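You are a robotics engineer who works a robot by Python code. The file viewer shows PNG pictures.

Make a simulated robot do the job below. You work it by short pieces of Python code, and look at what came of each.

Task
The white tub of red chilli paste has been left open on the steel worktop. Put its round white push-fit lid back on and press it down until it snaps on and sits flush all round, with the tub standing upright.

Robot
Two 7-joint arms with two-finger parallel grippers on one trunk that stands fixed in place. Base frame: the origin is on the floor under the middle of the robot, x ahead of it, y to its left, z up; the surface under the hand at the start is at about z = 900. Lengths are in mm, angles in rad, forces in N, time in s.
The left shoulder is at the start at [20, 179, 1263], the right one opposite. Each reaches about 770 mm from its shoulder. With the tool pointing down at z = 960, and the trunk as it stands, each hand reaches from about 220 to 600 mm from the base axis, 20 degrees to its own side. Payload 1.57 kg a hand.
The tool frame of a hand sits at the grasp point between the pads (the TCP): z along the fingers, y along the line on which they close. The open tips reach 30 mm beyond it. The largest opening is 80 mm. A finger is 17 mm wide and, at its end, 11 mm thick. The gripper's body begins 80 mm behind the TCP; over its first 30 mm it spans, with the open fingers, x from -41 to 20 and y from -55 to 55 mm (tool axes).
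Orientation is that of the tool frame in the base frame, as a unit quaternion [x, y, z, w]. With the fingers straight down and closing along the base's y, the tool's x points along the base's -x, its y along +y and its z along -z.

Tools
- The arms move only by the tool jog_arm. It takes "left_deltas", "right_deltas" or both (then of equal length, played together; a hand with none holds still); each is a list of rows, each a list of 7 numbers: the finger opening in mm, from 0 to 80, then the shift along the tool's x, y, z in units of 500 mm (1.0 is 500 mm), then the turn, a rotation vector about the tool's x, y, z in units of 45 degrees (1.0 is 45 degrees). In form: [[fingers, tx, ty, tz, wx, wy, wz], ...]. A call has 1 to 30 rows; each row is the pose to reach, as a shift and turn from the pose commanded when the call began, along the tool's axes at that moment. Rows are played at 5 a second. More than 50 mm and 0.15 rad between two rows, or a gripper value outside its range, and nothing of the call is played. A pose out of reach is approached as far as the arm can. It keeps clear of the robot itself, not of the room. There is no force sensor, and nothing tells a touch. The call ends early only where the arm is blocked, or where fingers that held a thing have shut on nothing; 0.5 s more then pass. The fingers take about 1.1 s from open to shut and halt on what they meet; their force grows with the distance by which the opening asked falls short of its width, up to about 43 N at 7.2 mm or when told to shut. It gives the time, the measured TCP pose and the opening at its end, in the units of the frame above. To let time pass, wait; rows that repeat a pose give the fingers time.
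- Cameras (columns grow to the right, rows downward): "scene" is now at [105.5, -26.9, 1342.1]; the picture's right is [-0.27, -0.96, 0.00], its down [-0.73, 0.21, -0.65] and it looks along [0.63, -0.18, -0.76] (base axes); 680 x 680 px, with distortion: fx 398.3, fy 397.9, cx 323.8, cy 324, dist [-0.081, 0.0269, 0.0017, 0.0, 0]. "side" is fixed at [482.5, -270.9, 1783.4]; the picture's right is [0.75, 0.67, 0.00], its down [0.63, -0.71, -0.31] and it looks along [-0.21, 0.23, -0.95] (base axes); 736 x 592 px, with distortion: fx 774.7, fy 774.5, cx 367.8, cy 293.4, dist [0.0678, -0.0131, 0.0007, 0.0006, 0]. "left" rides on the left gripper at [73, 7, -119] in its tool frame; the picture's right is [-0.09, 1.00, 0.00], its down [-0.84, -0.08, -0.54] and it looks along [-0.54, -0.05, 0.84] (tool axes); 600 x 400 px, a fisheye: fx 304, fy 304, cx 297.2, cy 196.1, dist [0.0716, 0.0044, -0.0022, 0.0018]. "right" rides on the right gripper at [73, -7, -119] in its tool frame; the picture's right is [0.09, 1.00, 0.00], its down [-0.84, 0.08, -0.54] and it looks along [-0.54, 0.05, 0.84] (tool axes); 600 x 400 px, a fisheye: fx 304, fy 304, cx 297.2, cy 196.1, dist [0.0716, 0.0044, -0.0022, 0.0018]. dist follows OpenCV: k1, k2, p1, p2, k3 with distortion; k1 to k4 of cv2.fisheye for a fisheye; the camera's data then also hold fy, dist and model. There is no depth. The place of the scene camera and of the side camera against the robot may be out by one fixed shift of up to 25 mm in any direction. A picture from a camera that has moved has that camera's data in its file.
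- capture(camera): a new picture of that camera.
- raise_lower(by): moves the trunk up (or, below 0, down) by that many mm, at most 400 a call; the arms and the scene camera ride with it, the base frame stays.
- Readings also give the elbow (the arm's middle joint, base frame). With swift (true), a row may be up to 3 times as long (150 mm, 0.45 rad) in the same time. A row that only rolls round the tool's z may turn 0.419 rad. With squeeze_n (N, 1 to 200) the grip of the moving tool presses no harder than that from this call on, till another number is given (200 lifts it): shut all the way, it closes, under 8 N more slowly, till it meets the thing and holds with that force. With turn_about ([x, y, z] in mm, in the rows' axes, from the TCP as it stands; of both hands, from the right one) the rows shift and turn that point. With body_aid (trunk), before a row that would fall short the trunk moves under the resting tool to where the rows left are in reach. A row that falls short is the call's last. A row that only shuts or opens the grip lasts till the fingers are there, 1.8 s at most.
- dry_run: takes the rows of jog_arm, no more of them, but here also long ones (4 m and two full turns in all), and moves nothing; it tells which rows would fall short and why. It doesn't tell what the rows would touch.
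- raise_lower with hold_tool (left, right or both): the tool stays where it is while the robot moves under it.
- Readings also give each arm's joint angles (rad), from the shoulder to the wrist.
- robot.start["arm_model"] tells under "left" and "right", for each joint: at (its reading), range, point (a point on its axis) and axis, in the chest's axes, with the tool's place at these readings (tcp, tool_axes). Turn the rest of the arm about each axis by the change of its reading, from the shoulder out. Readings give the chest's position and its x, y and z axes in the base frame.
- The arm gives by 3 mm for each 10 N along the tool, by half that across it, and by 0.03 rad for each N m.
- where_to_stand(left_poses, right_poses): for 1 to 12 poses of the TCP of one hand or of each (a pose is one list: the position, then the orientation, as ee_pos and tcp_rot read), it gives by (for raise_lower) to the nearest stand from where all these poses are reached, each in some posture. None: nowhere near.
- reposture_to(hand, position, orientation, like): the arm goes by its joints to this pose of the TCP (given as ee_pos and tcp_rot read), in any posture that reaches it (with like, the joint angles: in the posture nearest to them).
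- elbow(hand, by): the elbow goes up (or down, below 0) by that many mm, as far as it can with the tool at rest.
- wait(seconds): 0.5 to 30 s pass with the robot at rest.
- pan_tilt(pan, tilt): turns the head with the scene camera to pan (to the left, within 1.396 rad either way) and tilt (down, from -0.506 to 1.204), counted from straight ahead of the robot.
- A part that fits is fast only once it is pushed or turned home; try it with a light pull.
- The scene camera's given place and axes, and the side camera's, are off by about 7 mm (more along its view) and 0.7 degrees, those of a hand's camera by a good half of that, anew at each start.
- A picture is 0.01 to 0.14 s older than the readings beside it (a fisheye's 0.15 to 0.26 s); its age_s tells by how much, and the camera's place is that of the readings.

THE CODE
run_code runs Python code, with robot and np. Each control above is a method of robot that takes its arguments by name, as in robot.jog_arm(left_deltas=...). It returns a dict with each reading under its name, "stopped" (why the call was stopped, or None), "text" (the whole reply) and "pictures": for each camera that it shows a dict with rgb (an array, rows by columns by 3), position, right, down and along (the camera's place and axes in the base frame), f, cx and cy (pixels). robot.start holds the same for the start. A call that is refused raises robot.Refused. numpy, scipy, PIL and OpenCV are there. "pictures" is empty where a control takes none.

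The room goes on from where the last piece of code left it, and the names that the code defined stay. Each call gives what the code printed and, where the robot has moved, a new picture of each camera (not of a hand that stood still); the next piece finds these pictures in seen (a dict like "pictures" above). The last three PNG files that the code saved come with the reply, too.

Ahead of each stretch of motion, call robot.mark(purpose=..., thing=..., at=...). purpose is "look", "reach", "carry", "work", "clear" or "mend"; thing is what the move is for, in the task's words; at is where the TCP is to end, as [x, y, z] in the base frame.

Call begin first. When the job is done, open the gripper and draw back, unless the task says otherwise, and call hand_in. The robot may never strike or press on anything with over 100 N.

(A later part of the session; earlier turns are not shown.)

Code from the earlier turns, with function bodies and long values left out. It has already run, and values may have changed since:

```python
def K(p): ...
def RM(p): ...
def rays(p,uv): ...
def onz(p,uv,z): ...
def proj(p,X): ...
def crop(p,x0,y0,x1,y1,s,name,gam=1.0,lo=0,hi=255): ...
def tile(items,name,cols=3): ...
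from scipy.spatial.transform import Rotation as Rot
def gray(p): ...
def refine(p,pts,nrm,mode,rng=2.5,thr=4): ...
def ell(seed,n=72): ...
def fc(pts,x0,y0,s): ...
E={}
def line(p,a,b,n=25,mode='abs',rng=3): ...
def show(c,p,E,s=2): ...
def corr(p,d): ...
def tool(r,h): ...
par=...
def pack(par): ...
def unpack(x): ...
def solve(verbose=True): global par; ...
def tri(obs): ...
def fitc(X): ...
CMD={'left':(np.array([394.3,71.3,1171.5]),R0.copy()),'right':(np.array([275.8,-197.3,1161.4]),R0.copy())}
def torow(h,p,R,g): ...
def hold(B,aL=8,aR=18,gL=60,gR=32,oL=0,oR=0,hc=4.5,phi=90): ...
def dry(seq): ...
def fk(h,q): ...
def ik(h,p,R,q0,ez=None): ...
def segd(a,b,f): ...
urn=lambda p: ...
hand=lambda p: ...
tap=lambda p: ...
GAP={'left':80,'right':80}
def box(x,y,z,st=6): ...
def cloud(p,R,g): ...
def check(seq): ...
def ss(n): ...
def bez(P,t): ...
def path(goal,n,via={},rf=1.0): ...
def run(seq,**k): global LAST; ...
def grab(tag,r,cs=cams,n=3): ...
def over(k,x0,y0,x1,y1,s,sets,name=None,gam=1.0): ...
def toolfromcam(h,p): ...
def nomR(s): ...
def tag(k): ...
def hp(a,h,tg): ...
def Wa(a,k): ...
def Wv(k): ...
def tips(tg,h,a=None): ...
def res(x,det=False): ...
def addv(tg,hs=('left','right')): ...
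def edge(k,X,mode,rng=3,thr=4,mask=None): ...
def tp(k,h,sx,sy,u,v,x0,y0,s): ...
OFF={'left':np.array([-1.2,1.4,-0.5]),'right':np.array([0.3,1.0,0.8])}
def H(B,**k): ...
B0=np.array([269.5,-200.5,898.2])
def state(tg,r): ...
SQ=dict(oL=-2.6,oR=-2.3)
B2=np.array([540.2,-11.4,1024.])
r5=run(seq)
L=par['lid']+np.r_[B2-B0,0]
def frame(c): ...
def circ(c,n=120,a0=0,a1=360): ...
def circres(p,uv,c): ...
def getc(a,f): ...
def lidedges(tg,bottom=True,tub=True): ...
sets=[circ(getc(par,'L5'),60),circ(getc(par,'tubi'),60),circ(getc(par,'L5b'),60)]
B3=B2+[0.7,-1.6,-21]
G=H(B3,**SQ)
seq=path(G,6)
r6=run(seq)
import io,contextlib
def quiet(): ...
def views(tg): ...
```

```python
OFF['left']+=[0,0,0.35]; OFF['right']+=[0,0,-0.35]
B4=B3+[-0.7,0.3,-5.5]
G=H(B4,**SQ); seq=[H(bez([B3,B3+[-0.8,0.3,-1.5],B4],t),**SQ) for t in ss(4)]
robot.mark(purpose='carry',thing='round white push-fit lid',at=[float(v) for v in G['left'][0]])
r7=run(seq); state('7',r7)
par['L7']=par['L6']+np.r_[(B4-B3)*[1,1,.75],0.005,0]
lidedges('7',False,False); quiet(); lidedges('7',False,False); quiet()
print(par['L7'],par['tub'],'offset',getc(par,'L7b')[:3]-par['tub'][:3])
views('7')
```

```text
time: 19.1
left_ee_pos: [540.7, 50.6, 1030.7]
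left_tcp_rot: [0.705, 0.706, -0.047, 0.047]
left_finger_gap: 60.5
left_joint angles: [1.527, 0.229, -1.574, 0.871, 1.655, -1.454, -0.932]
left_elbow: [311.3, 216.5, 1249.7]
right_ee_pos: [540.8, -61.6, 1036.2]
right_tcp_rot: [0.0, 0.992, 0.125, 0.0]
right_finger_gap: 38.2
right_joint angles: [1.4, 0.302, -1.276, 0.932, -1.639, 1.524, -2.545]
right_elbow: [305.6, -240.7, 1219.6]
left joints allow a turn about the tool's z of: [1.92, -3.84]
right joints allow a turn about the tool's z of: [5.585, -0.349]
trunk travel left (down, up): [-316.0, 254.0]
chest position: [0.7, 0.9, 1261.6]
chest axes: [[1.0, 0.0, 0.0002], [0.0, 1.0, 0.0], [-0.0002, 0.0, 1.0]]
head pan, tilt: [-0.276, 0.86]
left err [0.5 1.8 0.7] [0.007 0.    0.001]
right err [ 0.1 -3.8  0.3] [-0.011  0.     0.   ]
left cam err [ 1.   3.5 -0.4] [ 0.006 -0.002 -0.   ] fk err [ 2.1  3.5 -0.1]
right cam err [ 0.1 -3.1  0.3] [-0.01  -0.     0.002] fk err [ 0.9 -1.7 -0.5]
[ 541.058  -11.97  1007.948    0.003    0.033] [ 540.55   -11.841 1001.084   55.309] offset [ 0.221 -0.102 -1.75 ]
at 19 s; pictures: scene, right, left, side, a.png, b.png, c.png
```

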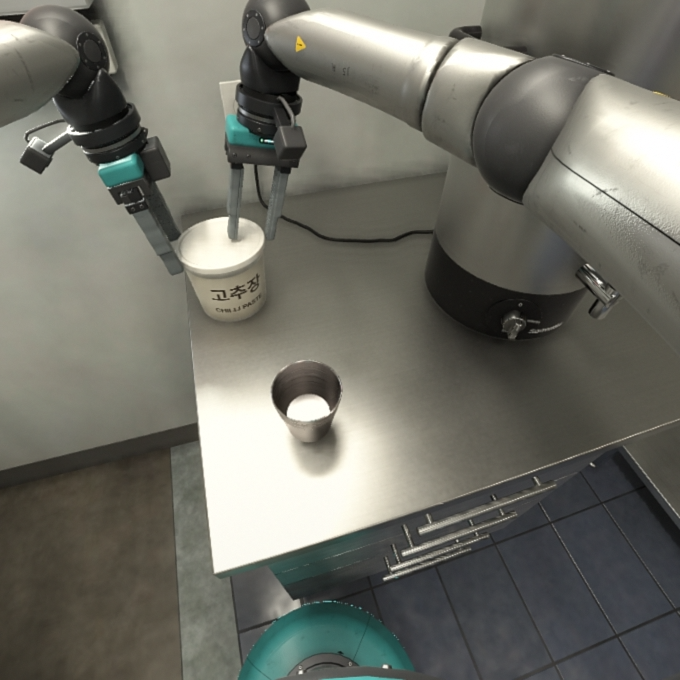

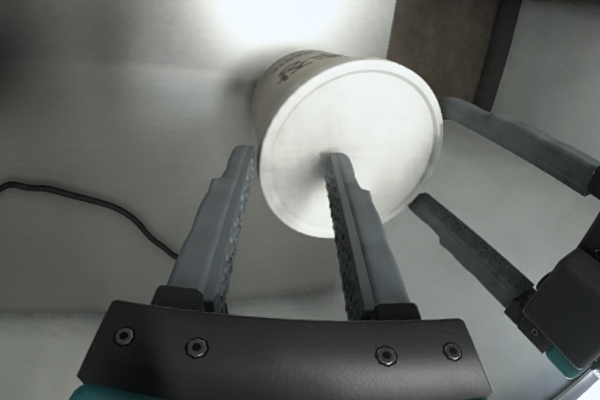

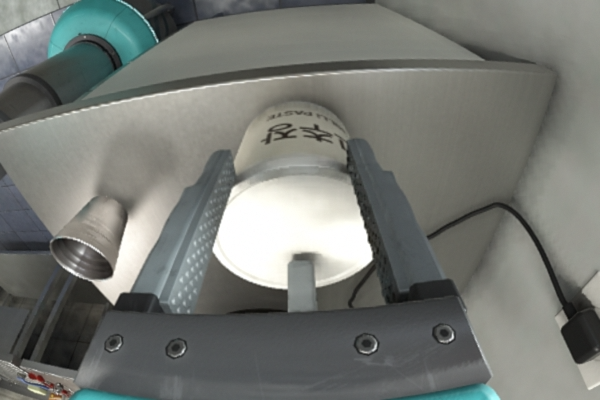

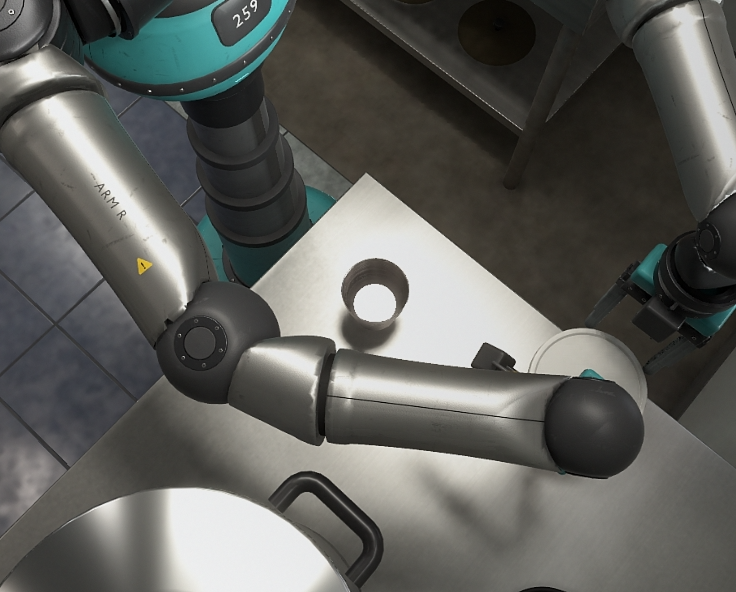

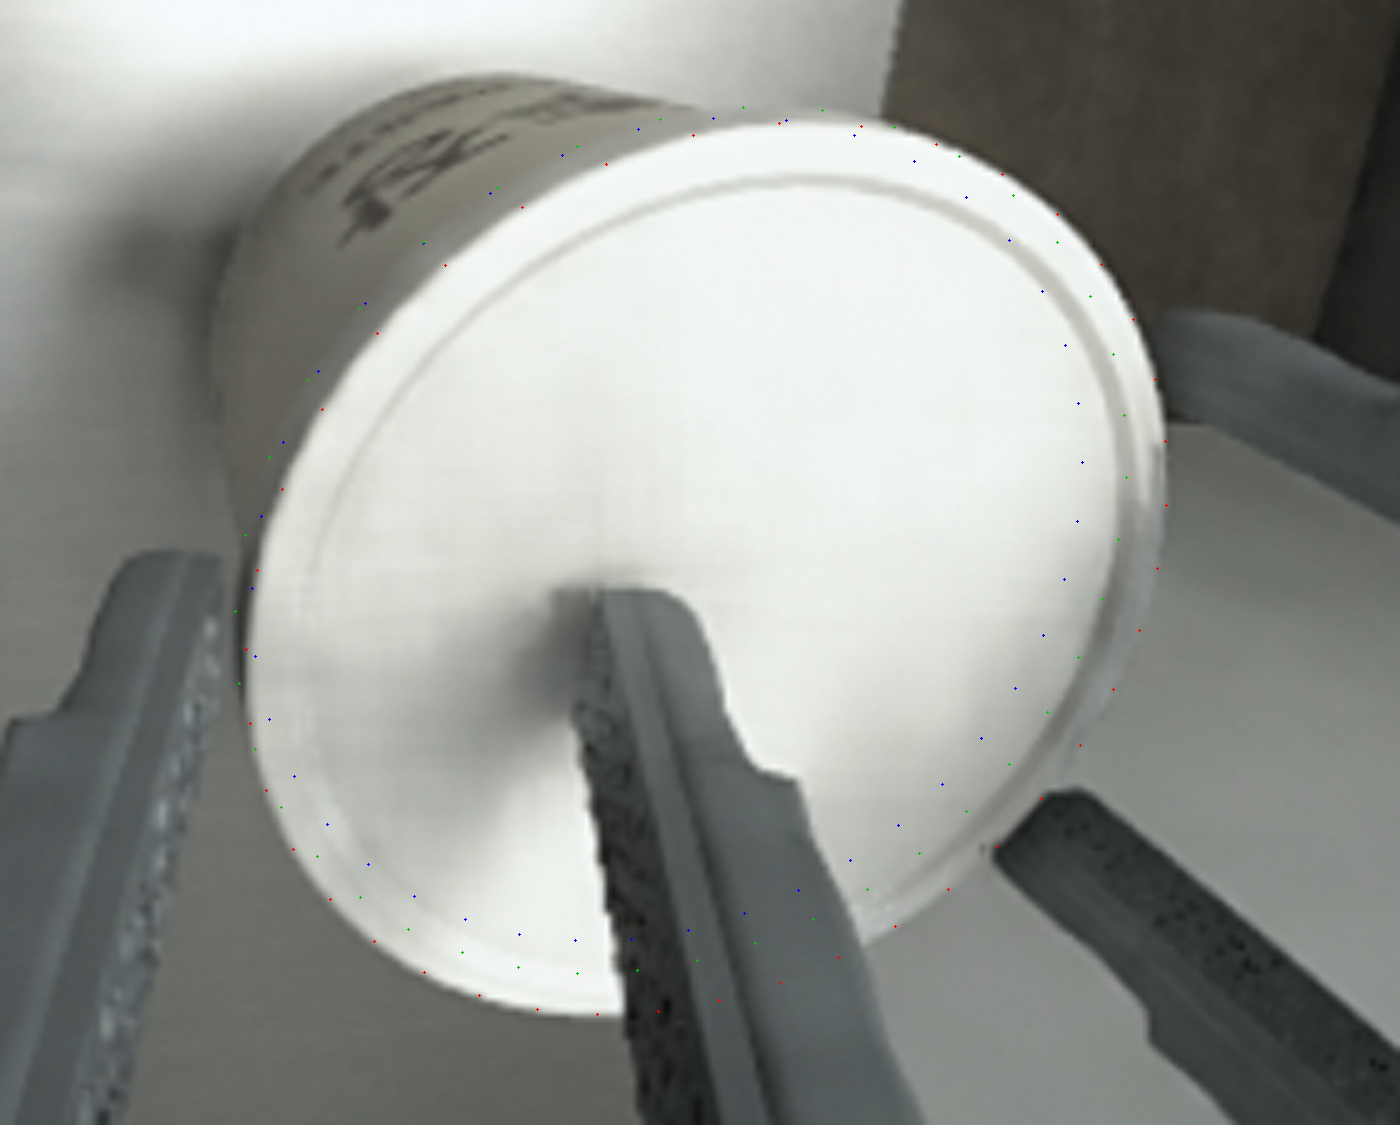

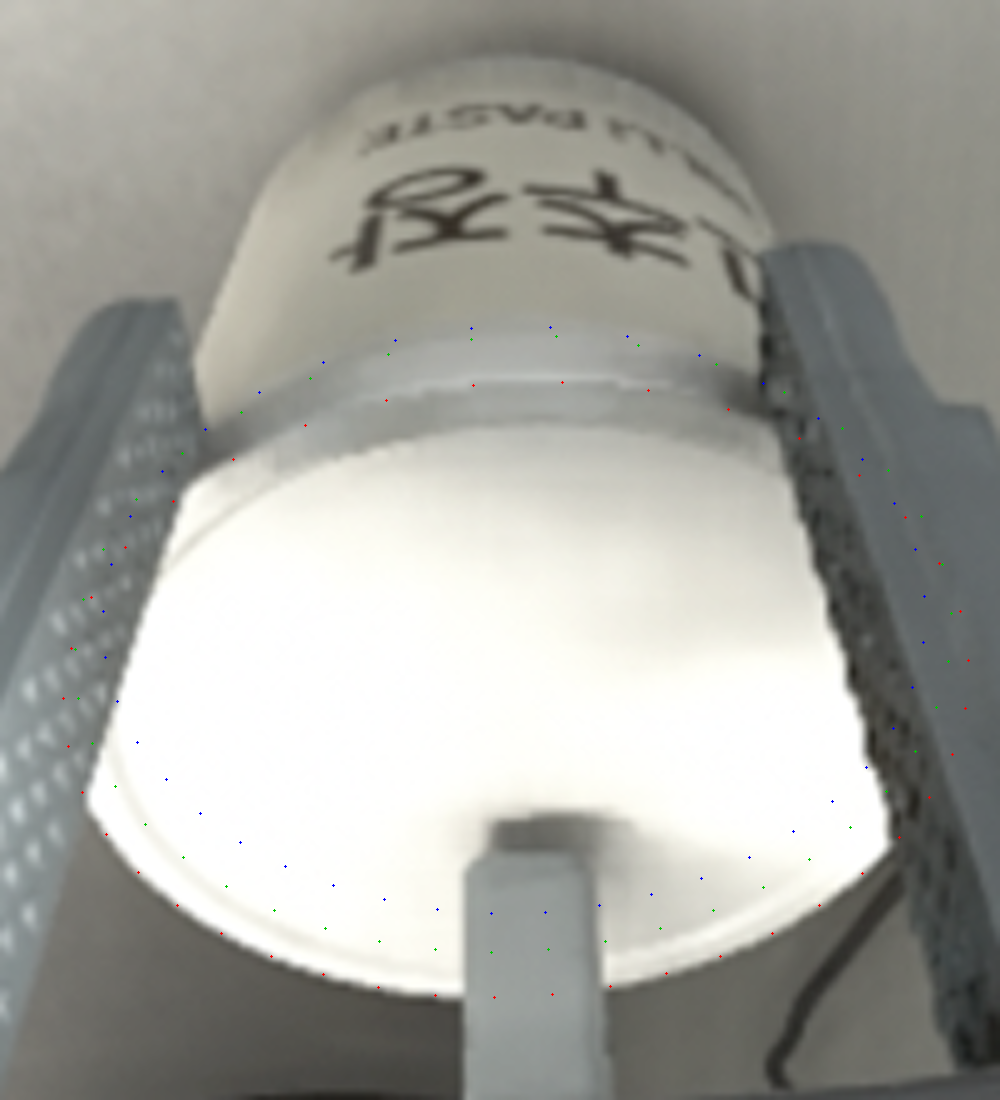

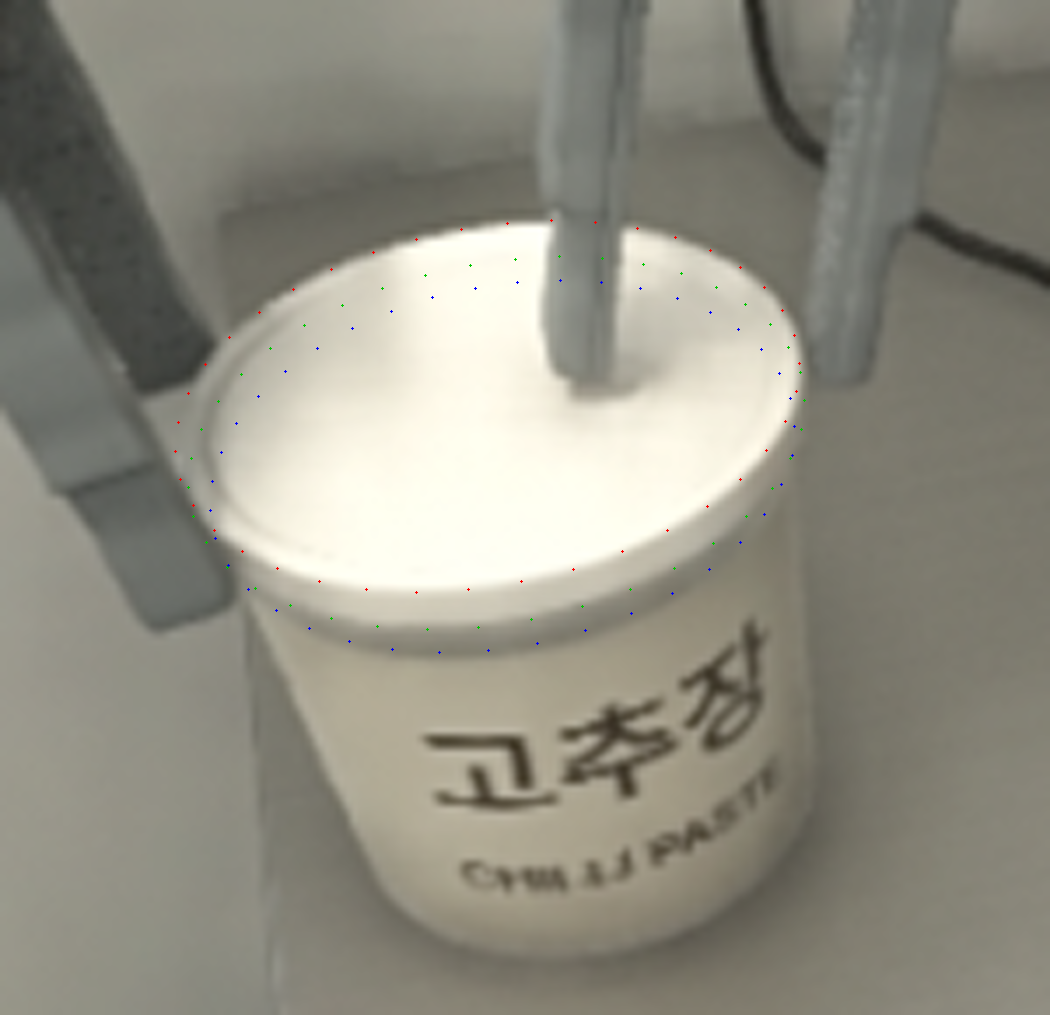

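```python
B5=B4+[-1.5,0,-1.5]
seq=[H(b,**SQ) for b in (B4+[-0.8,0,0],B4+[-1.5,0,0],B4+[-1.5,0,-0.7],B5)]
robot.mark(purpose='carry',thing='round white push-fit lid',at=[float(v) for v in seq[-1]['left'][0]])
r8=run(seq); state('8',r8)
par['L8']=par['L7']+np.r_[(B5-B4),0,-0.015]
lidedges('8',False,False); quiet(); lidedges('8',False,False); quiet()
print(par['L8'],par['tub'],'offset',getc(par,'L8b')[:3]-par['tub'][:3])
views('8')
```

```text
time: 20.1
left_ee_pos: [541.8, 51.5, 1029.0]
left_tcp_rot: [0.705, 0.706, -0.045, 0.049]
left_finger_gap: 60.3
left_joint angles: [1.525, 0.237, -1.574, 0.894, 1.648, -1.447, -0.922]
left_elbow: [311.6, 216.4, 1249.5]
right_ee_pos: [539.4, -60.3, 1034.0]
right_tcp_rot: [0.001, 0.992, 0.126, 0.001]
right_finger_gap: 38.0
right_joint angles: [1.396, 0.311, -1.276, 0.948, -1.641, 1.518, -2.536]
right_elbow: [301.6, -242.2, 1219.2]
left joints allow a turn about the tool's z of: [2.094, -3.84]
right joints allow a turn about the tool's z of: [5.585, -0.349]
trunk travel left (down, up): [-316.0, 254.0]
chest position: [1.0, 0.9, 1261.6]
chest axes: [[1.0, 0.0, -0.0001], [0.0, 1.0, 0.0], [0.0001, 0.0, 1.0]]
head pan, tilt: [-0.276, 0.86]
left err [3.1 2.7 0.5] [ 0.007 -0.005  0.002]
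right err [ 0.2 -2.5 -0.4] [-0.009 -0.002 -0.002]
left cam err [ 2.4  2.9 -0.6] [ 0.007 -0.006  0.002] fk err [2.6 2.5 0.4]
right cam err [-0.2 -2.6  0.9] [-0.01  -0.002 -0.001] fk err [ 2.2 -2.5  0.1]
[ 540.561  -11.711 1006.46     0.015    0.028] [ 540.608  -11.746 1001.128   55.321] offset [-0.288  0.165 -3.269]
at 20 s; pictures: scene, side, a.png, b.png, c.png
```

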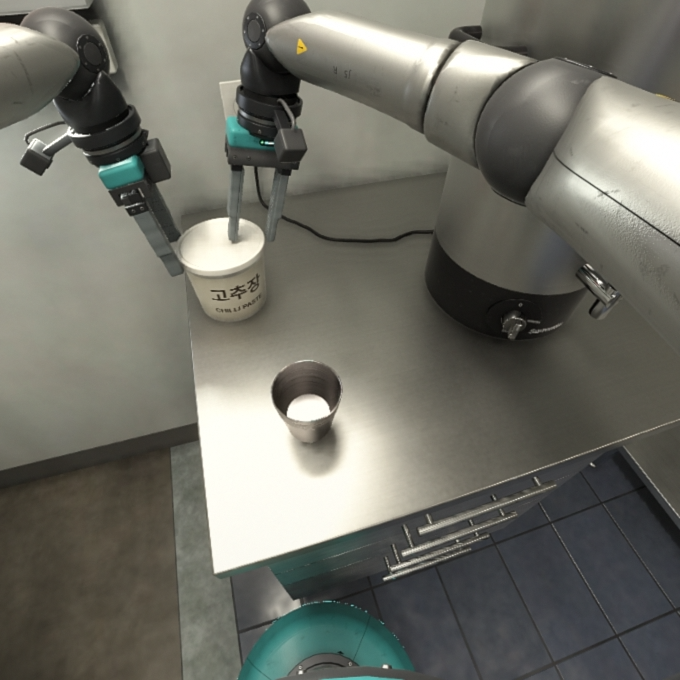

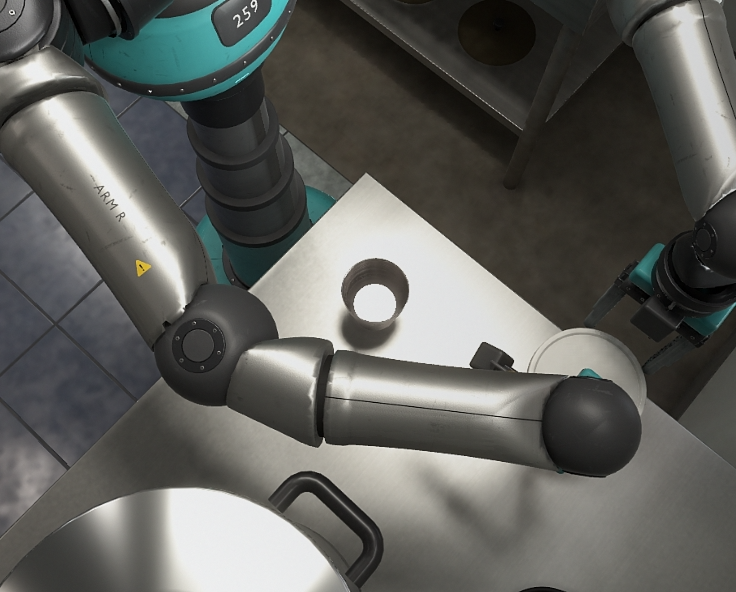

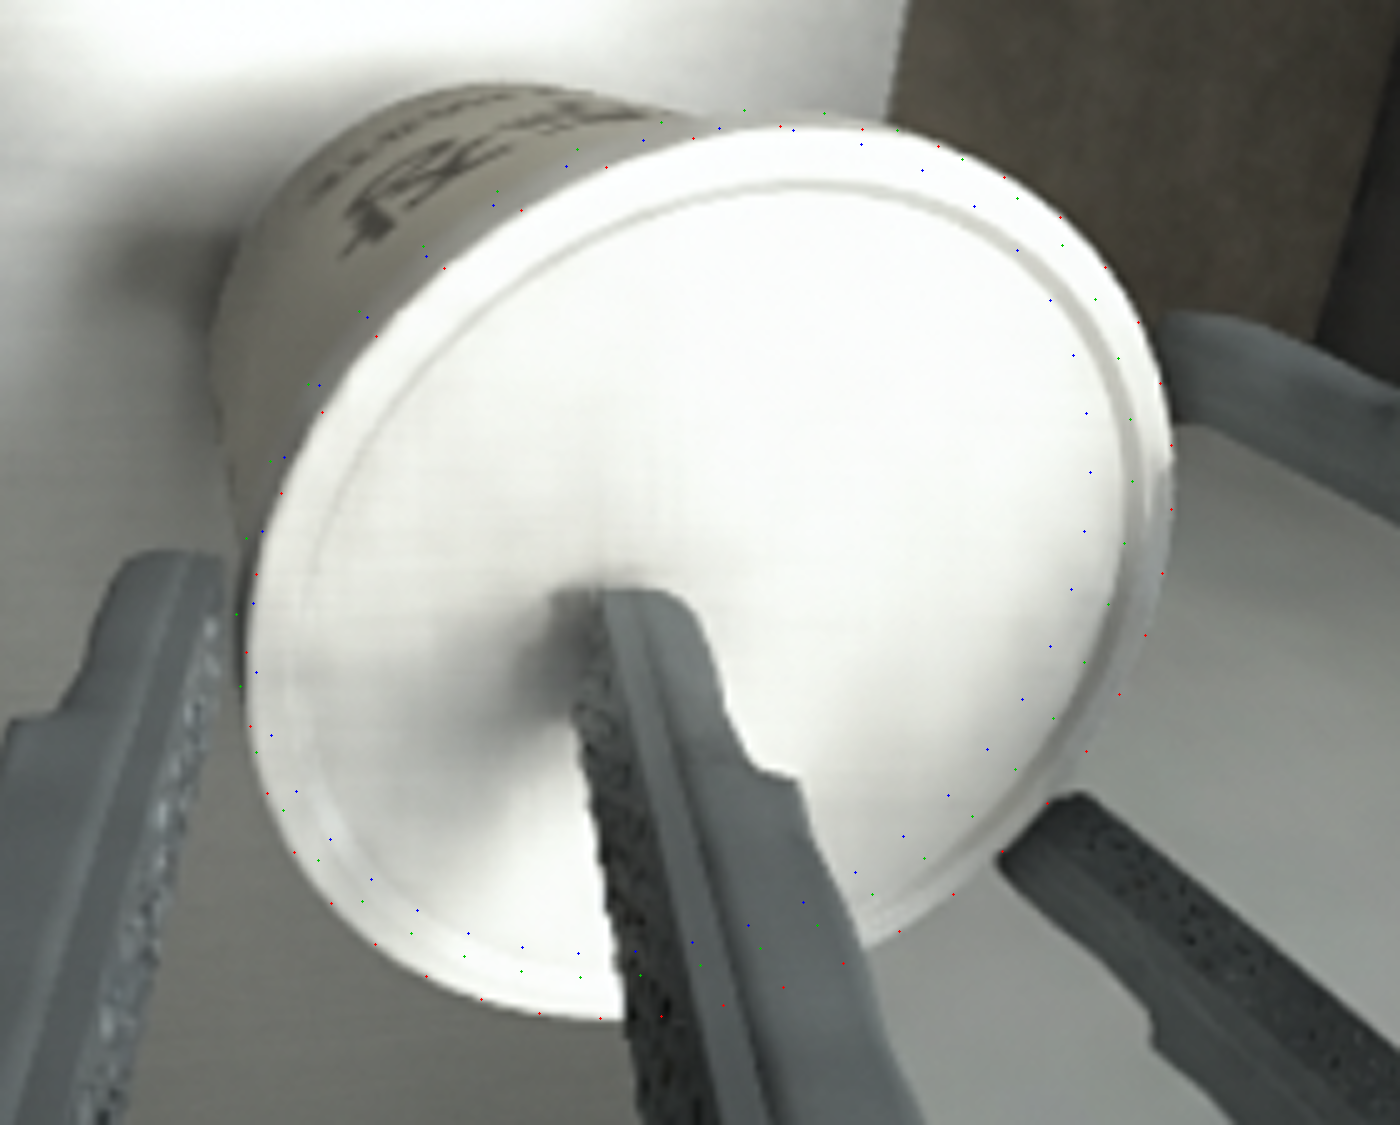

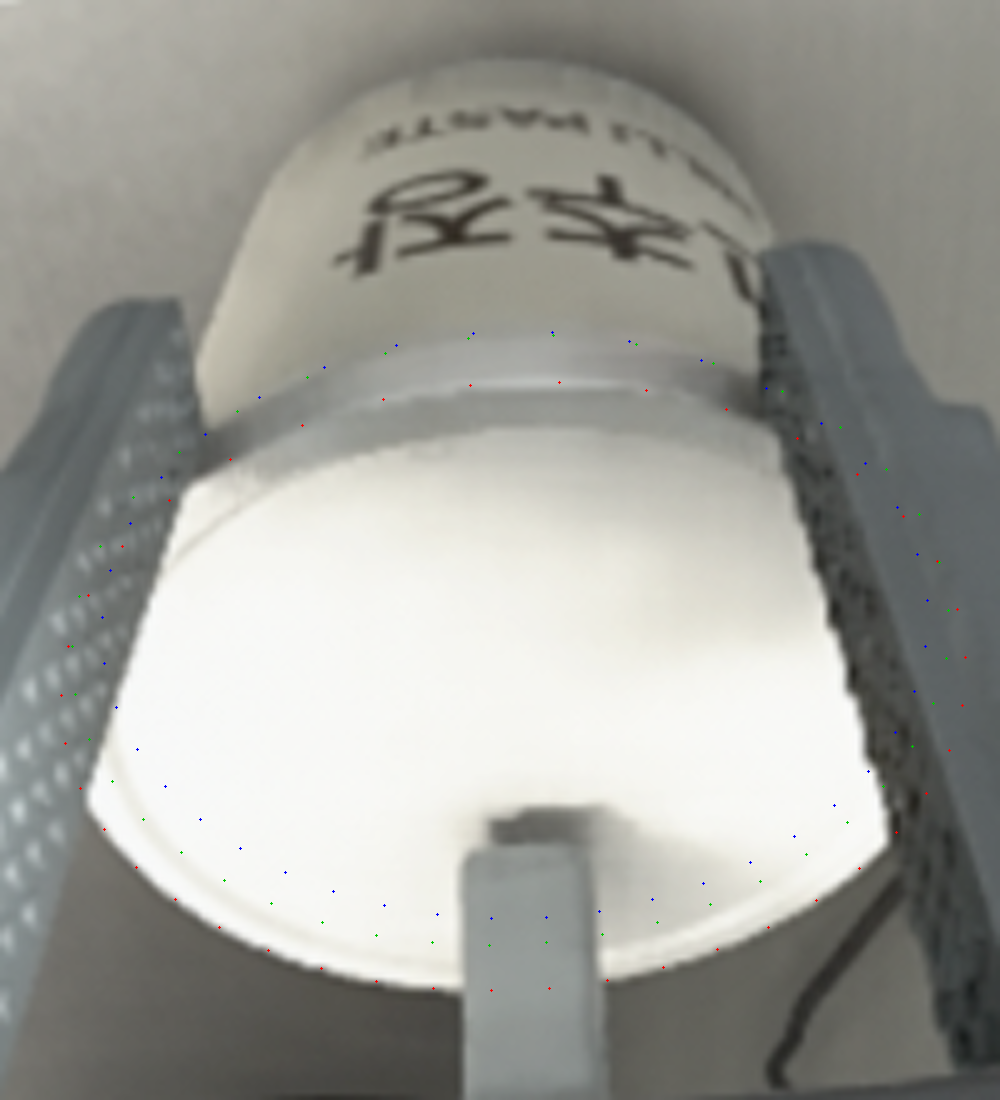

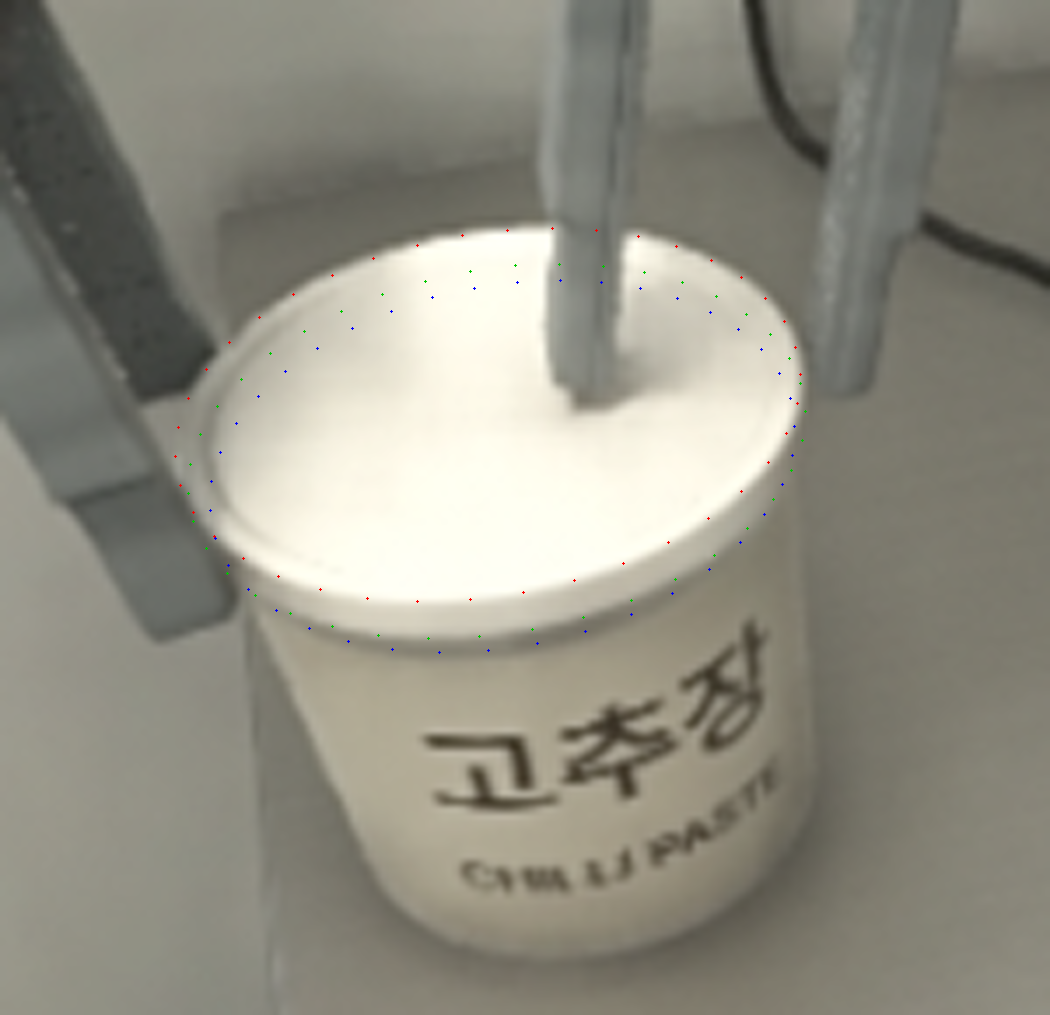

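```python
BC=np.array([540.0,-12.6,996.])
def arc(n,P,gs):
    out=[]
    for t in np.arange(1,n+1)/n:
        oL,oR,dz=bez(P,t); s=H(BC+[0,0,dz],oL=oL,oR=oR); s['right']=(*s['right'][:2],gs(t,dz)); out.append(s)
    return out
seq=arc(10,[[-2.6,-2.3,0],[12,9,0],[10,6,16],[-8,1,18],[-22,1,16]],lambda t,dz:38 if dz<13.5 else 12)
for s in seq: print(s['left'][0],s['right'][0],s['right'][2])
print(check(seq))
robot.mark(purpose='reach',thing='round white push-fit lid',at=[float(v) for v in seq[-1]['left'][0]])
r9=run(seq); state('9',r9)
def lidfit(tg,init,masks):
    f='L'+tg; par[f]=np.array(init,float)
    for it in range(2):
        c=getc(par,f)
        for cam,(rng,a0,a1,m) in masks.items(): E[cam+tg,f]=edge(cam+tg,circ(c,int((a1-a0)/5),a0,a1),'fall',rng,8,mask=m)
        quiet()
    print(par[f],par['tub'],'offset',getc(par,f+'b')[:3]-par['tub'][:3])
MS={'right':(3.5,0,360,lambda u,v:~((u>225)&(u<350)&(v>142))),'left':(3.5,0,360,lambda u,v:(v>225)&(u<355)&(u>222)&~((u>284)&(u<322))),'scene':(1.8,0,360,lambda u,v:~((u>235)&(v<240))&~((u<200))),'side':(2.5,60,190,None)}
lidfit('9',par['L8'],MS); views('9')
```

```text
[ 540.      53.702 1029.373] [ 540.5    -61.423 1035.239] 38
[ 540.      56.6   1031.473] [ 540.5    -63.705 1037.339] 38
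[ 540.      57.631 1034.253] [ 540.5    -64.835 1040.119] 38
[ 540.      56.928 1037.233] [ 540.5    -65.077 1043.099] 38
[ 540.      54.666 1040.029] [ 540.5    -64.681 1045.895] 38
[ 540.      51.07  1042.353] [ 540.5    -63.884 1048.219] 12
[ 540.      46.41  1044.013] [ 540.5    -62.913 1049.879] 12
[ 540.      41.004 1044.913] [ 540.5    -61.98  1050.779] 12
[ 540.      35.215 1045.053] [ 540.5    -61.283 1050.919] 12
[ 540.      29.453 1044.529] [ 540.5    -61.012 1050.395] 12
{'hh': np.float64(15.170196298992689), 'cup': np.float64(173.96149432641764), 'tub': np.float64(5.010471429152605), 'z': np.float64(997.7205333685647), 'left': (np.float64(5.8), 0.0), 'right': (np.float64(3.9), 0.0)}
time: 22.4
left_ee_pos: [539.7, 29.1, 1043.9]
left_tcp_rot: [0.705, 0.706, -0.048, 0.05]
left_finger_gap: 60.0
left_joint angles: [1.543, 0.18, -1.55, 0.853, 1.648, -1.477, -0.902]
left_elbow: [313.0, 202.9, 1253.3]
right_ee_pos: [540.4, -59.9, 1051.4]
right_tcp_rot: [0.0, 0.991, 0.131, 0.0]
right_finger_gap: 11.7
right_joint angles: [1.422, 0.311, -1.265, 0.946, -1.623, 1.545, -2.538]
right_elbow: [303.1, -243.5, 1226.3]
left joints allow a turn about the tool's z of: [2.094, -3.84]
right joints allow a turn about the tool's z of: [5.585, -0.349]
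trunk travel left (down, up): [-316.0, 254.0]
chest position: [0.9, 0.9, 1261.6]
chest axes: [[1.0, 0.0, 0.0], [0.0, 1.0, 0.0], [0.0, 0.0, 1.0]]
head pan, tilt: [-0.276, 0.86]
left err [-0.3 -0.4 -0.6] [ 0.001 -0.003  0.002]
right err [-0.1  1.1  1. ] [0.001 0.    0.   ]
left cam err [-0.1  0.1 -1. ] [ 0.001 -0.003 -0.   ] fk err [ 0.6  0.4 -0.9]
right cam err [-0.7  1.  -0.2] [ 0.002 -0.001  0.004] fk err [0.9 1.5 0.4]
[ 540.397  -11.4   1005.671   -0.002   -0.005] [ 540.566  -11.657 1001.48    55.329] offset [-0.126  0.24  -4.398]
at 22 s; pictures: scene, right, left, side, a.png, b.png, c.png
```

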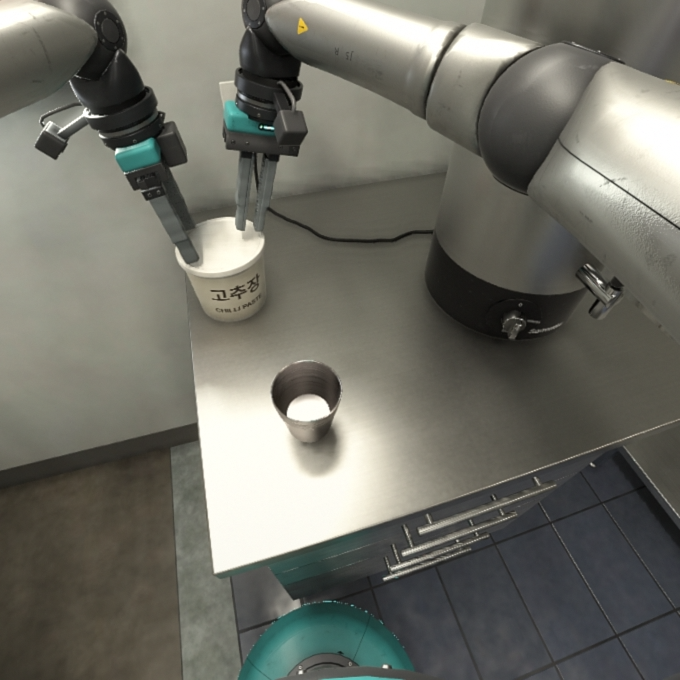

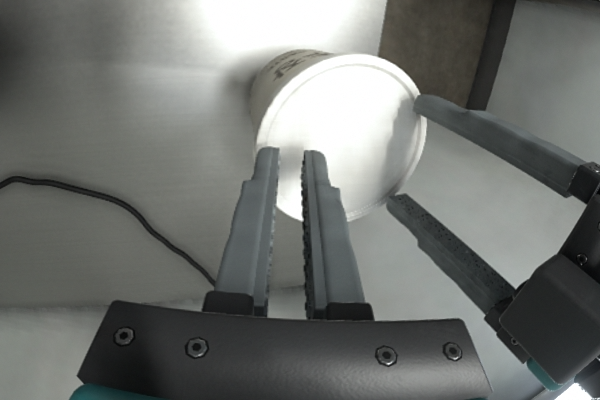

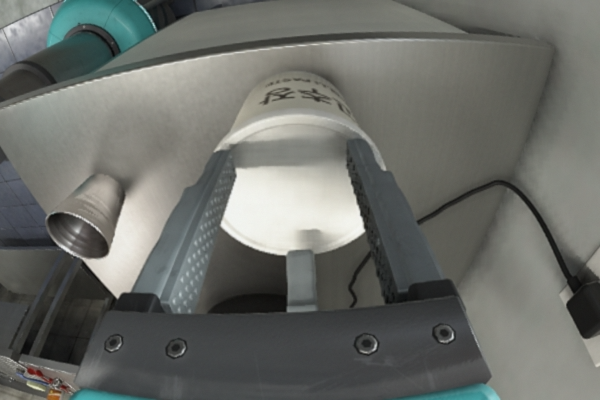

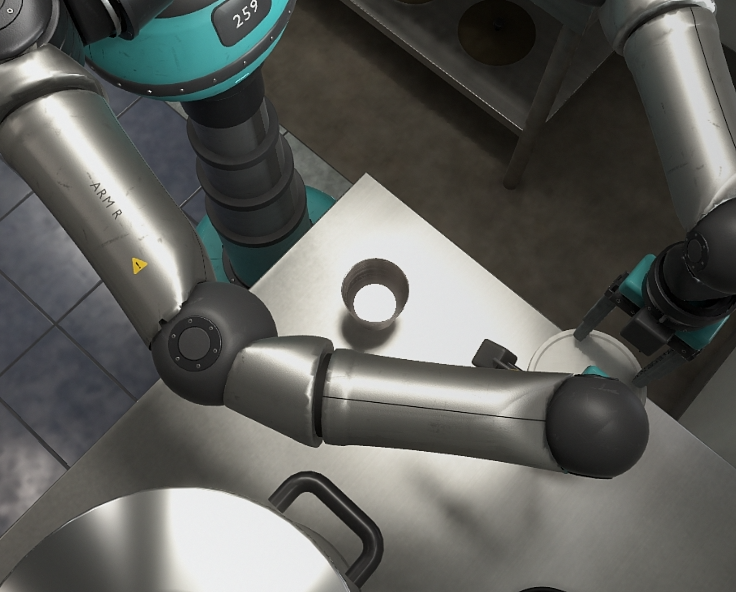

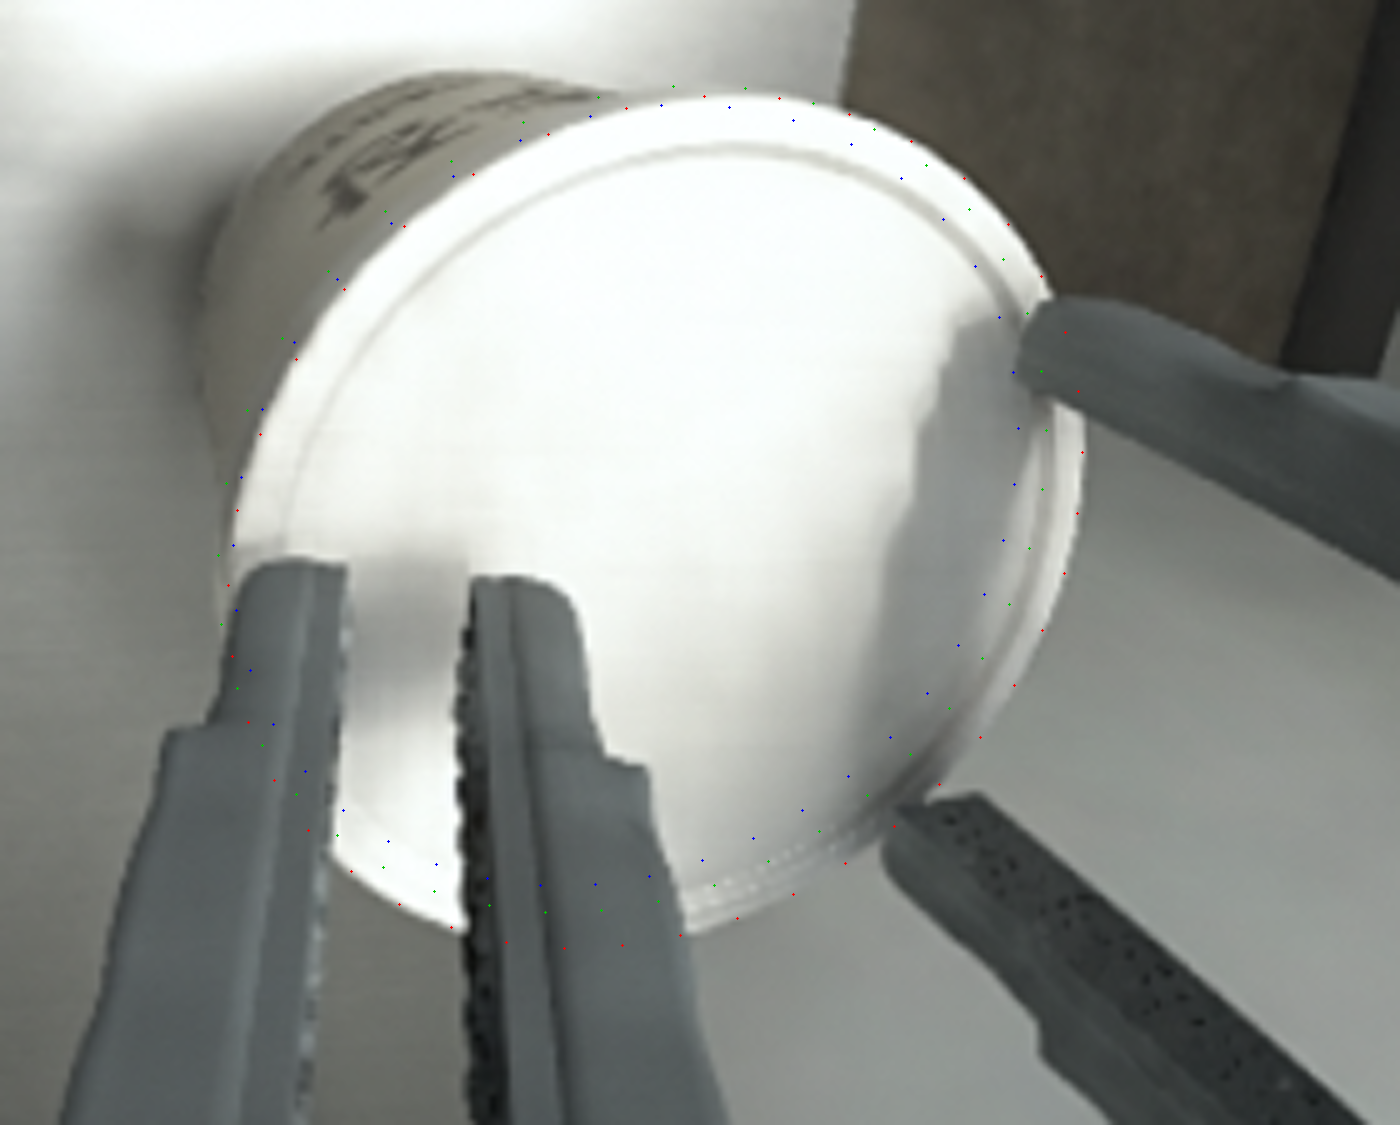

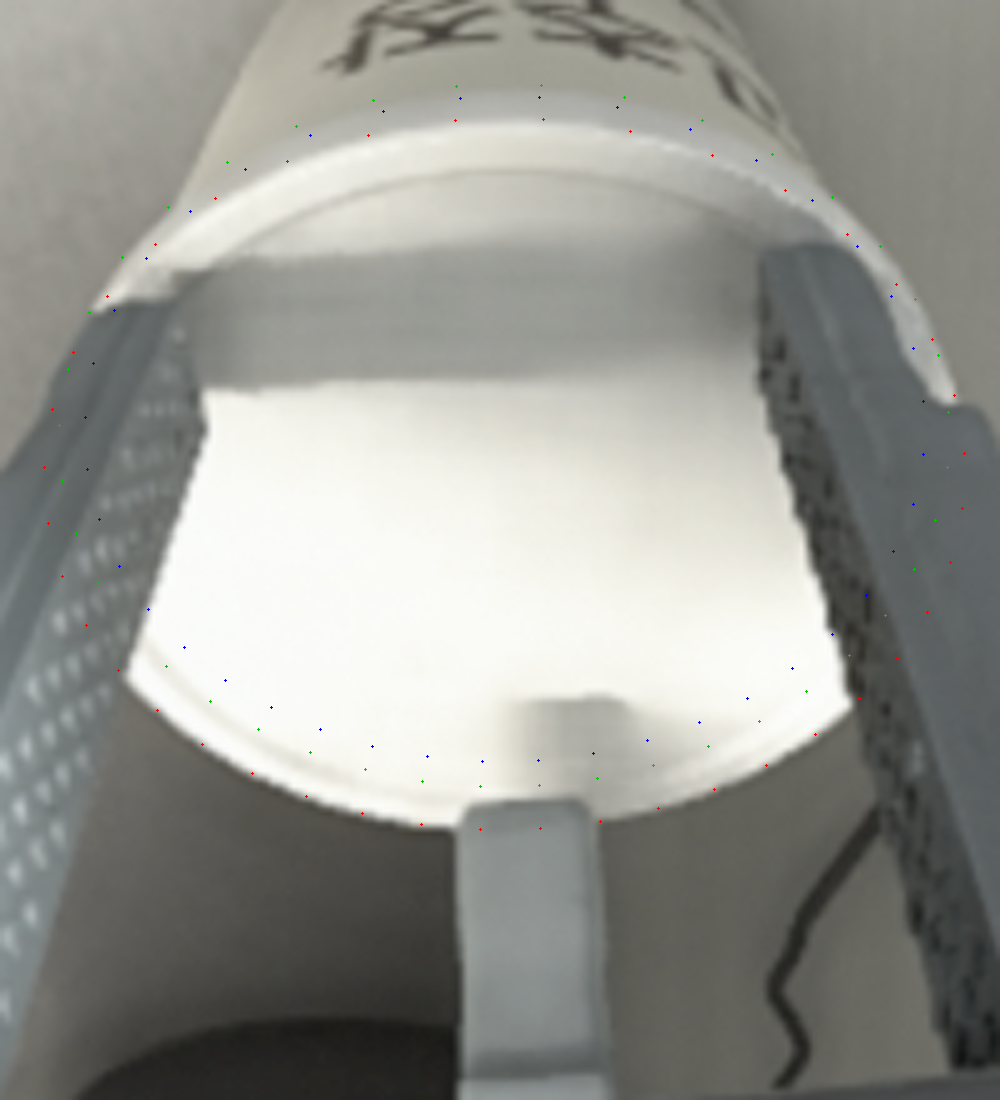

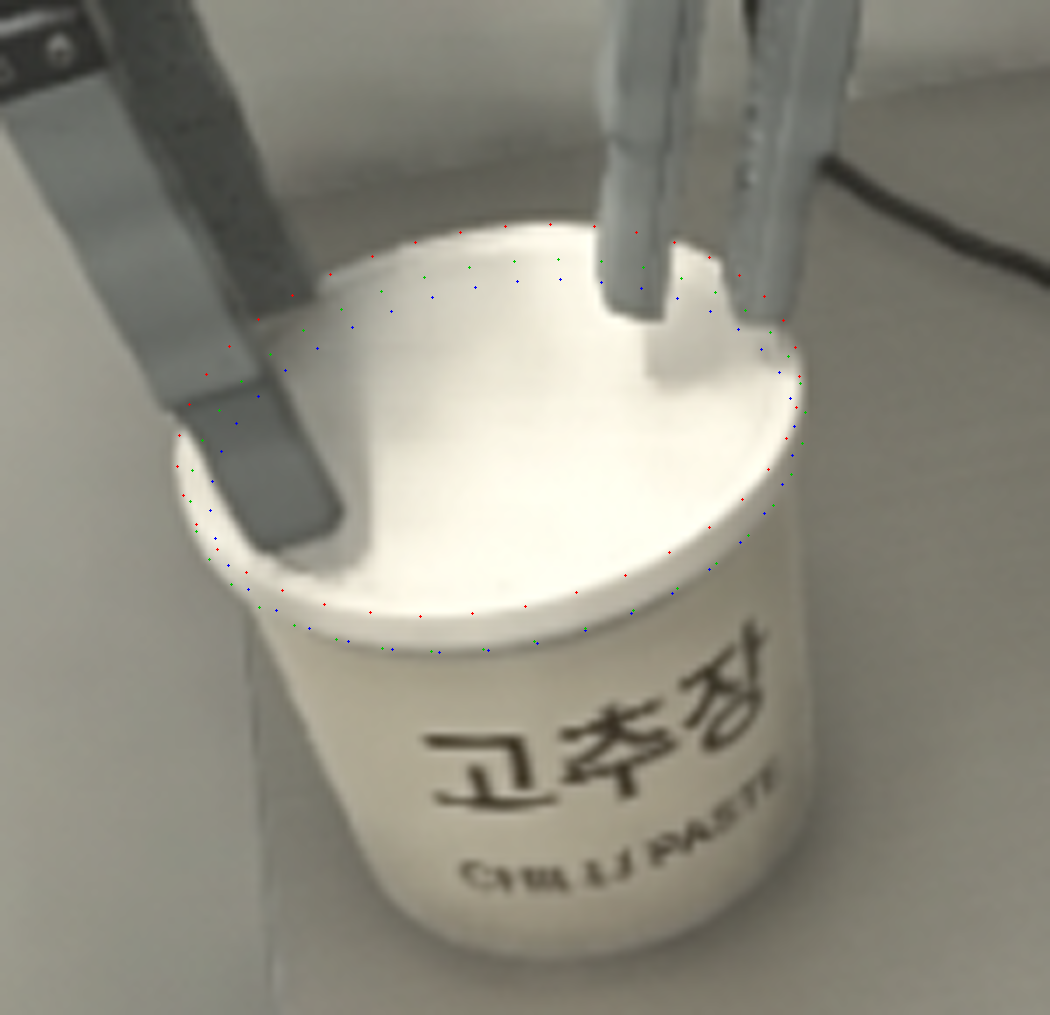

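```python
TOUCH={'left':CMD['left'][0]+[0.2,-0.5,-7.1],'right':CMD['right'][0]+[0,1.0,-12.4]}
HOV={h:CMD[h][0].copy() for h in CMD}
def PR(d): return {h:(TOUCH[h]-[0,0,d],CMD[h][1],GAP[h]) for h in CMD}
seq=[{h:(HOV[h]+(TOUCH[h]-HOV[h])*t,CMD[h][1],GAP[h]) for h in CMD} for t in (0.2,0.5,0.8,1.0)]+[PR(d) for d in (1.7,3.4,5,6.4,7.5,8)]
robot.mark(purpose='work',thing='round white push-fit lid',at=[float(v) for v in seq[-1]['left'][0]])
r10=run(seq); state('10',r10)
lidfit('10',par['L9']-[0,0,1.2,0,0],MS); views('10')
```

```text
time: 24.5
left_ee_pos: [540.8, 28.5, 1036.5]
left_tcp_rot: [0.705, 0.706, -0.048, 0.052]
left_finger_gap: 59.6
left_joint angles: [1.527, 0.168, -1.548, 0.824, 1.641, -1.464, -0.92]
left_elbow: [312.8, 199.3, 1251.8]
right_ee_pos: [541.0, -62.1, 1038.4]
right_tcp_rot: [-0.003, 0.992, 0.129, 0.004]
right_finger_gap: 11.4
right_joint angles: [1.4, 0.307, -1.274, 0.935, -1.635, 1.517, -2.55]
right_elbow: [304.2, -241.5, 1222.4]
left joints allow a turn about the tool's z of: [2.094, -3.84]
right joints allow a turn about the tool's z of: [5.585, -0.349]
trunk travel left (down, up): [-316.0, 254.0]
chest position: [-1.3, 0.6, 1262.2]
chest axes: [[1.0, 0.0, 0.0018], [0.0, 1.0, 0.0002], [-0.0018, -0.0002, 1.0]]
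head pan, tilt: [-0.276, 0.86]
left err [ 0.6 -0.5  7.1] [-0.002 -0.005  0.002]
right err [ 0.5 -2.1  8.4] [-0.003 -0.009  0.005]
left cam err [-0.6 -0.6  6. ] [-0.004 -0.002  0.   ] fk err [0.8 0.2 6.7]
right cam err [-0.5 -0.7  8. ] [-0.001 -0.009  0.004] fk err [ 0.3 -0.1  7. ]
[ 540.432  -11.756 1004.492    0.005   -0.005] [ 540.604  -11.727 1001.436   55.335] offset [-0.132  0.01  -5.534]
at 25 s; pictures: scene, right, left, side, a.png, b.png, c.png
```

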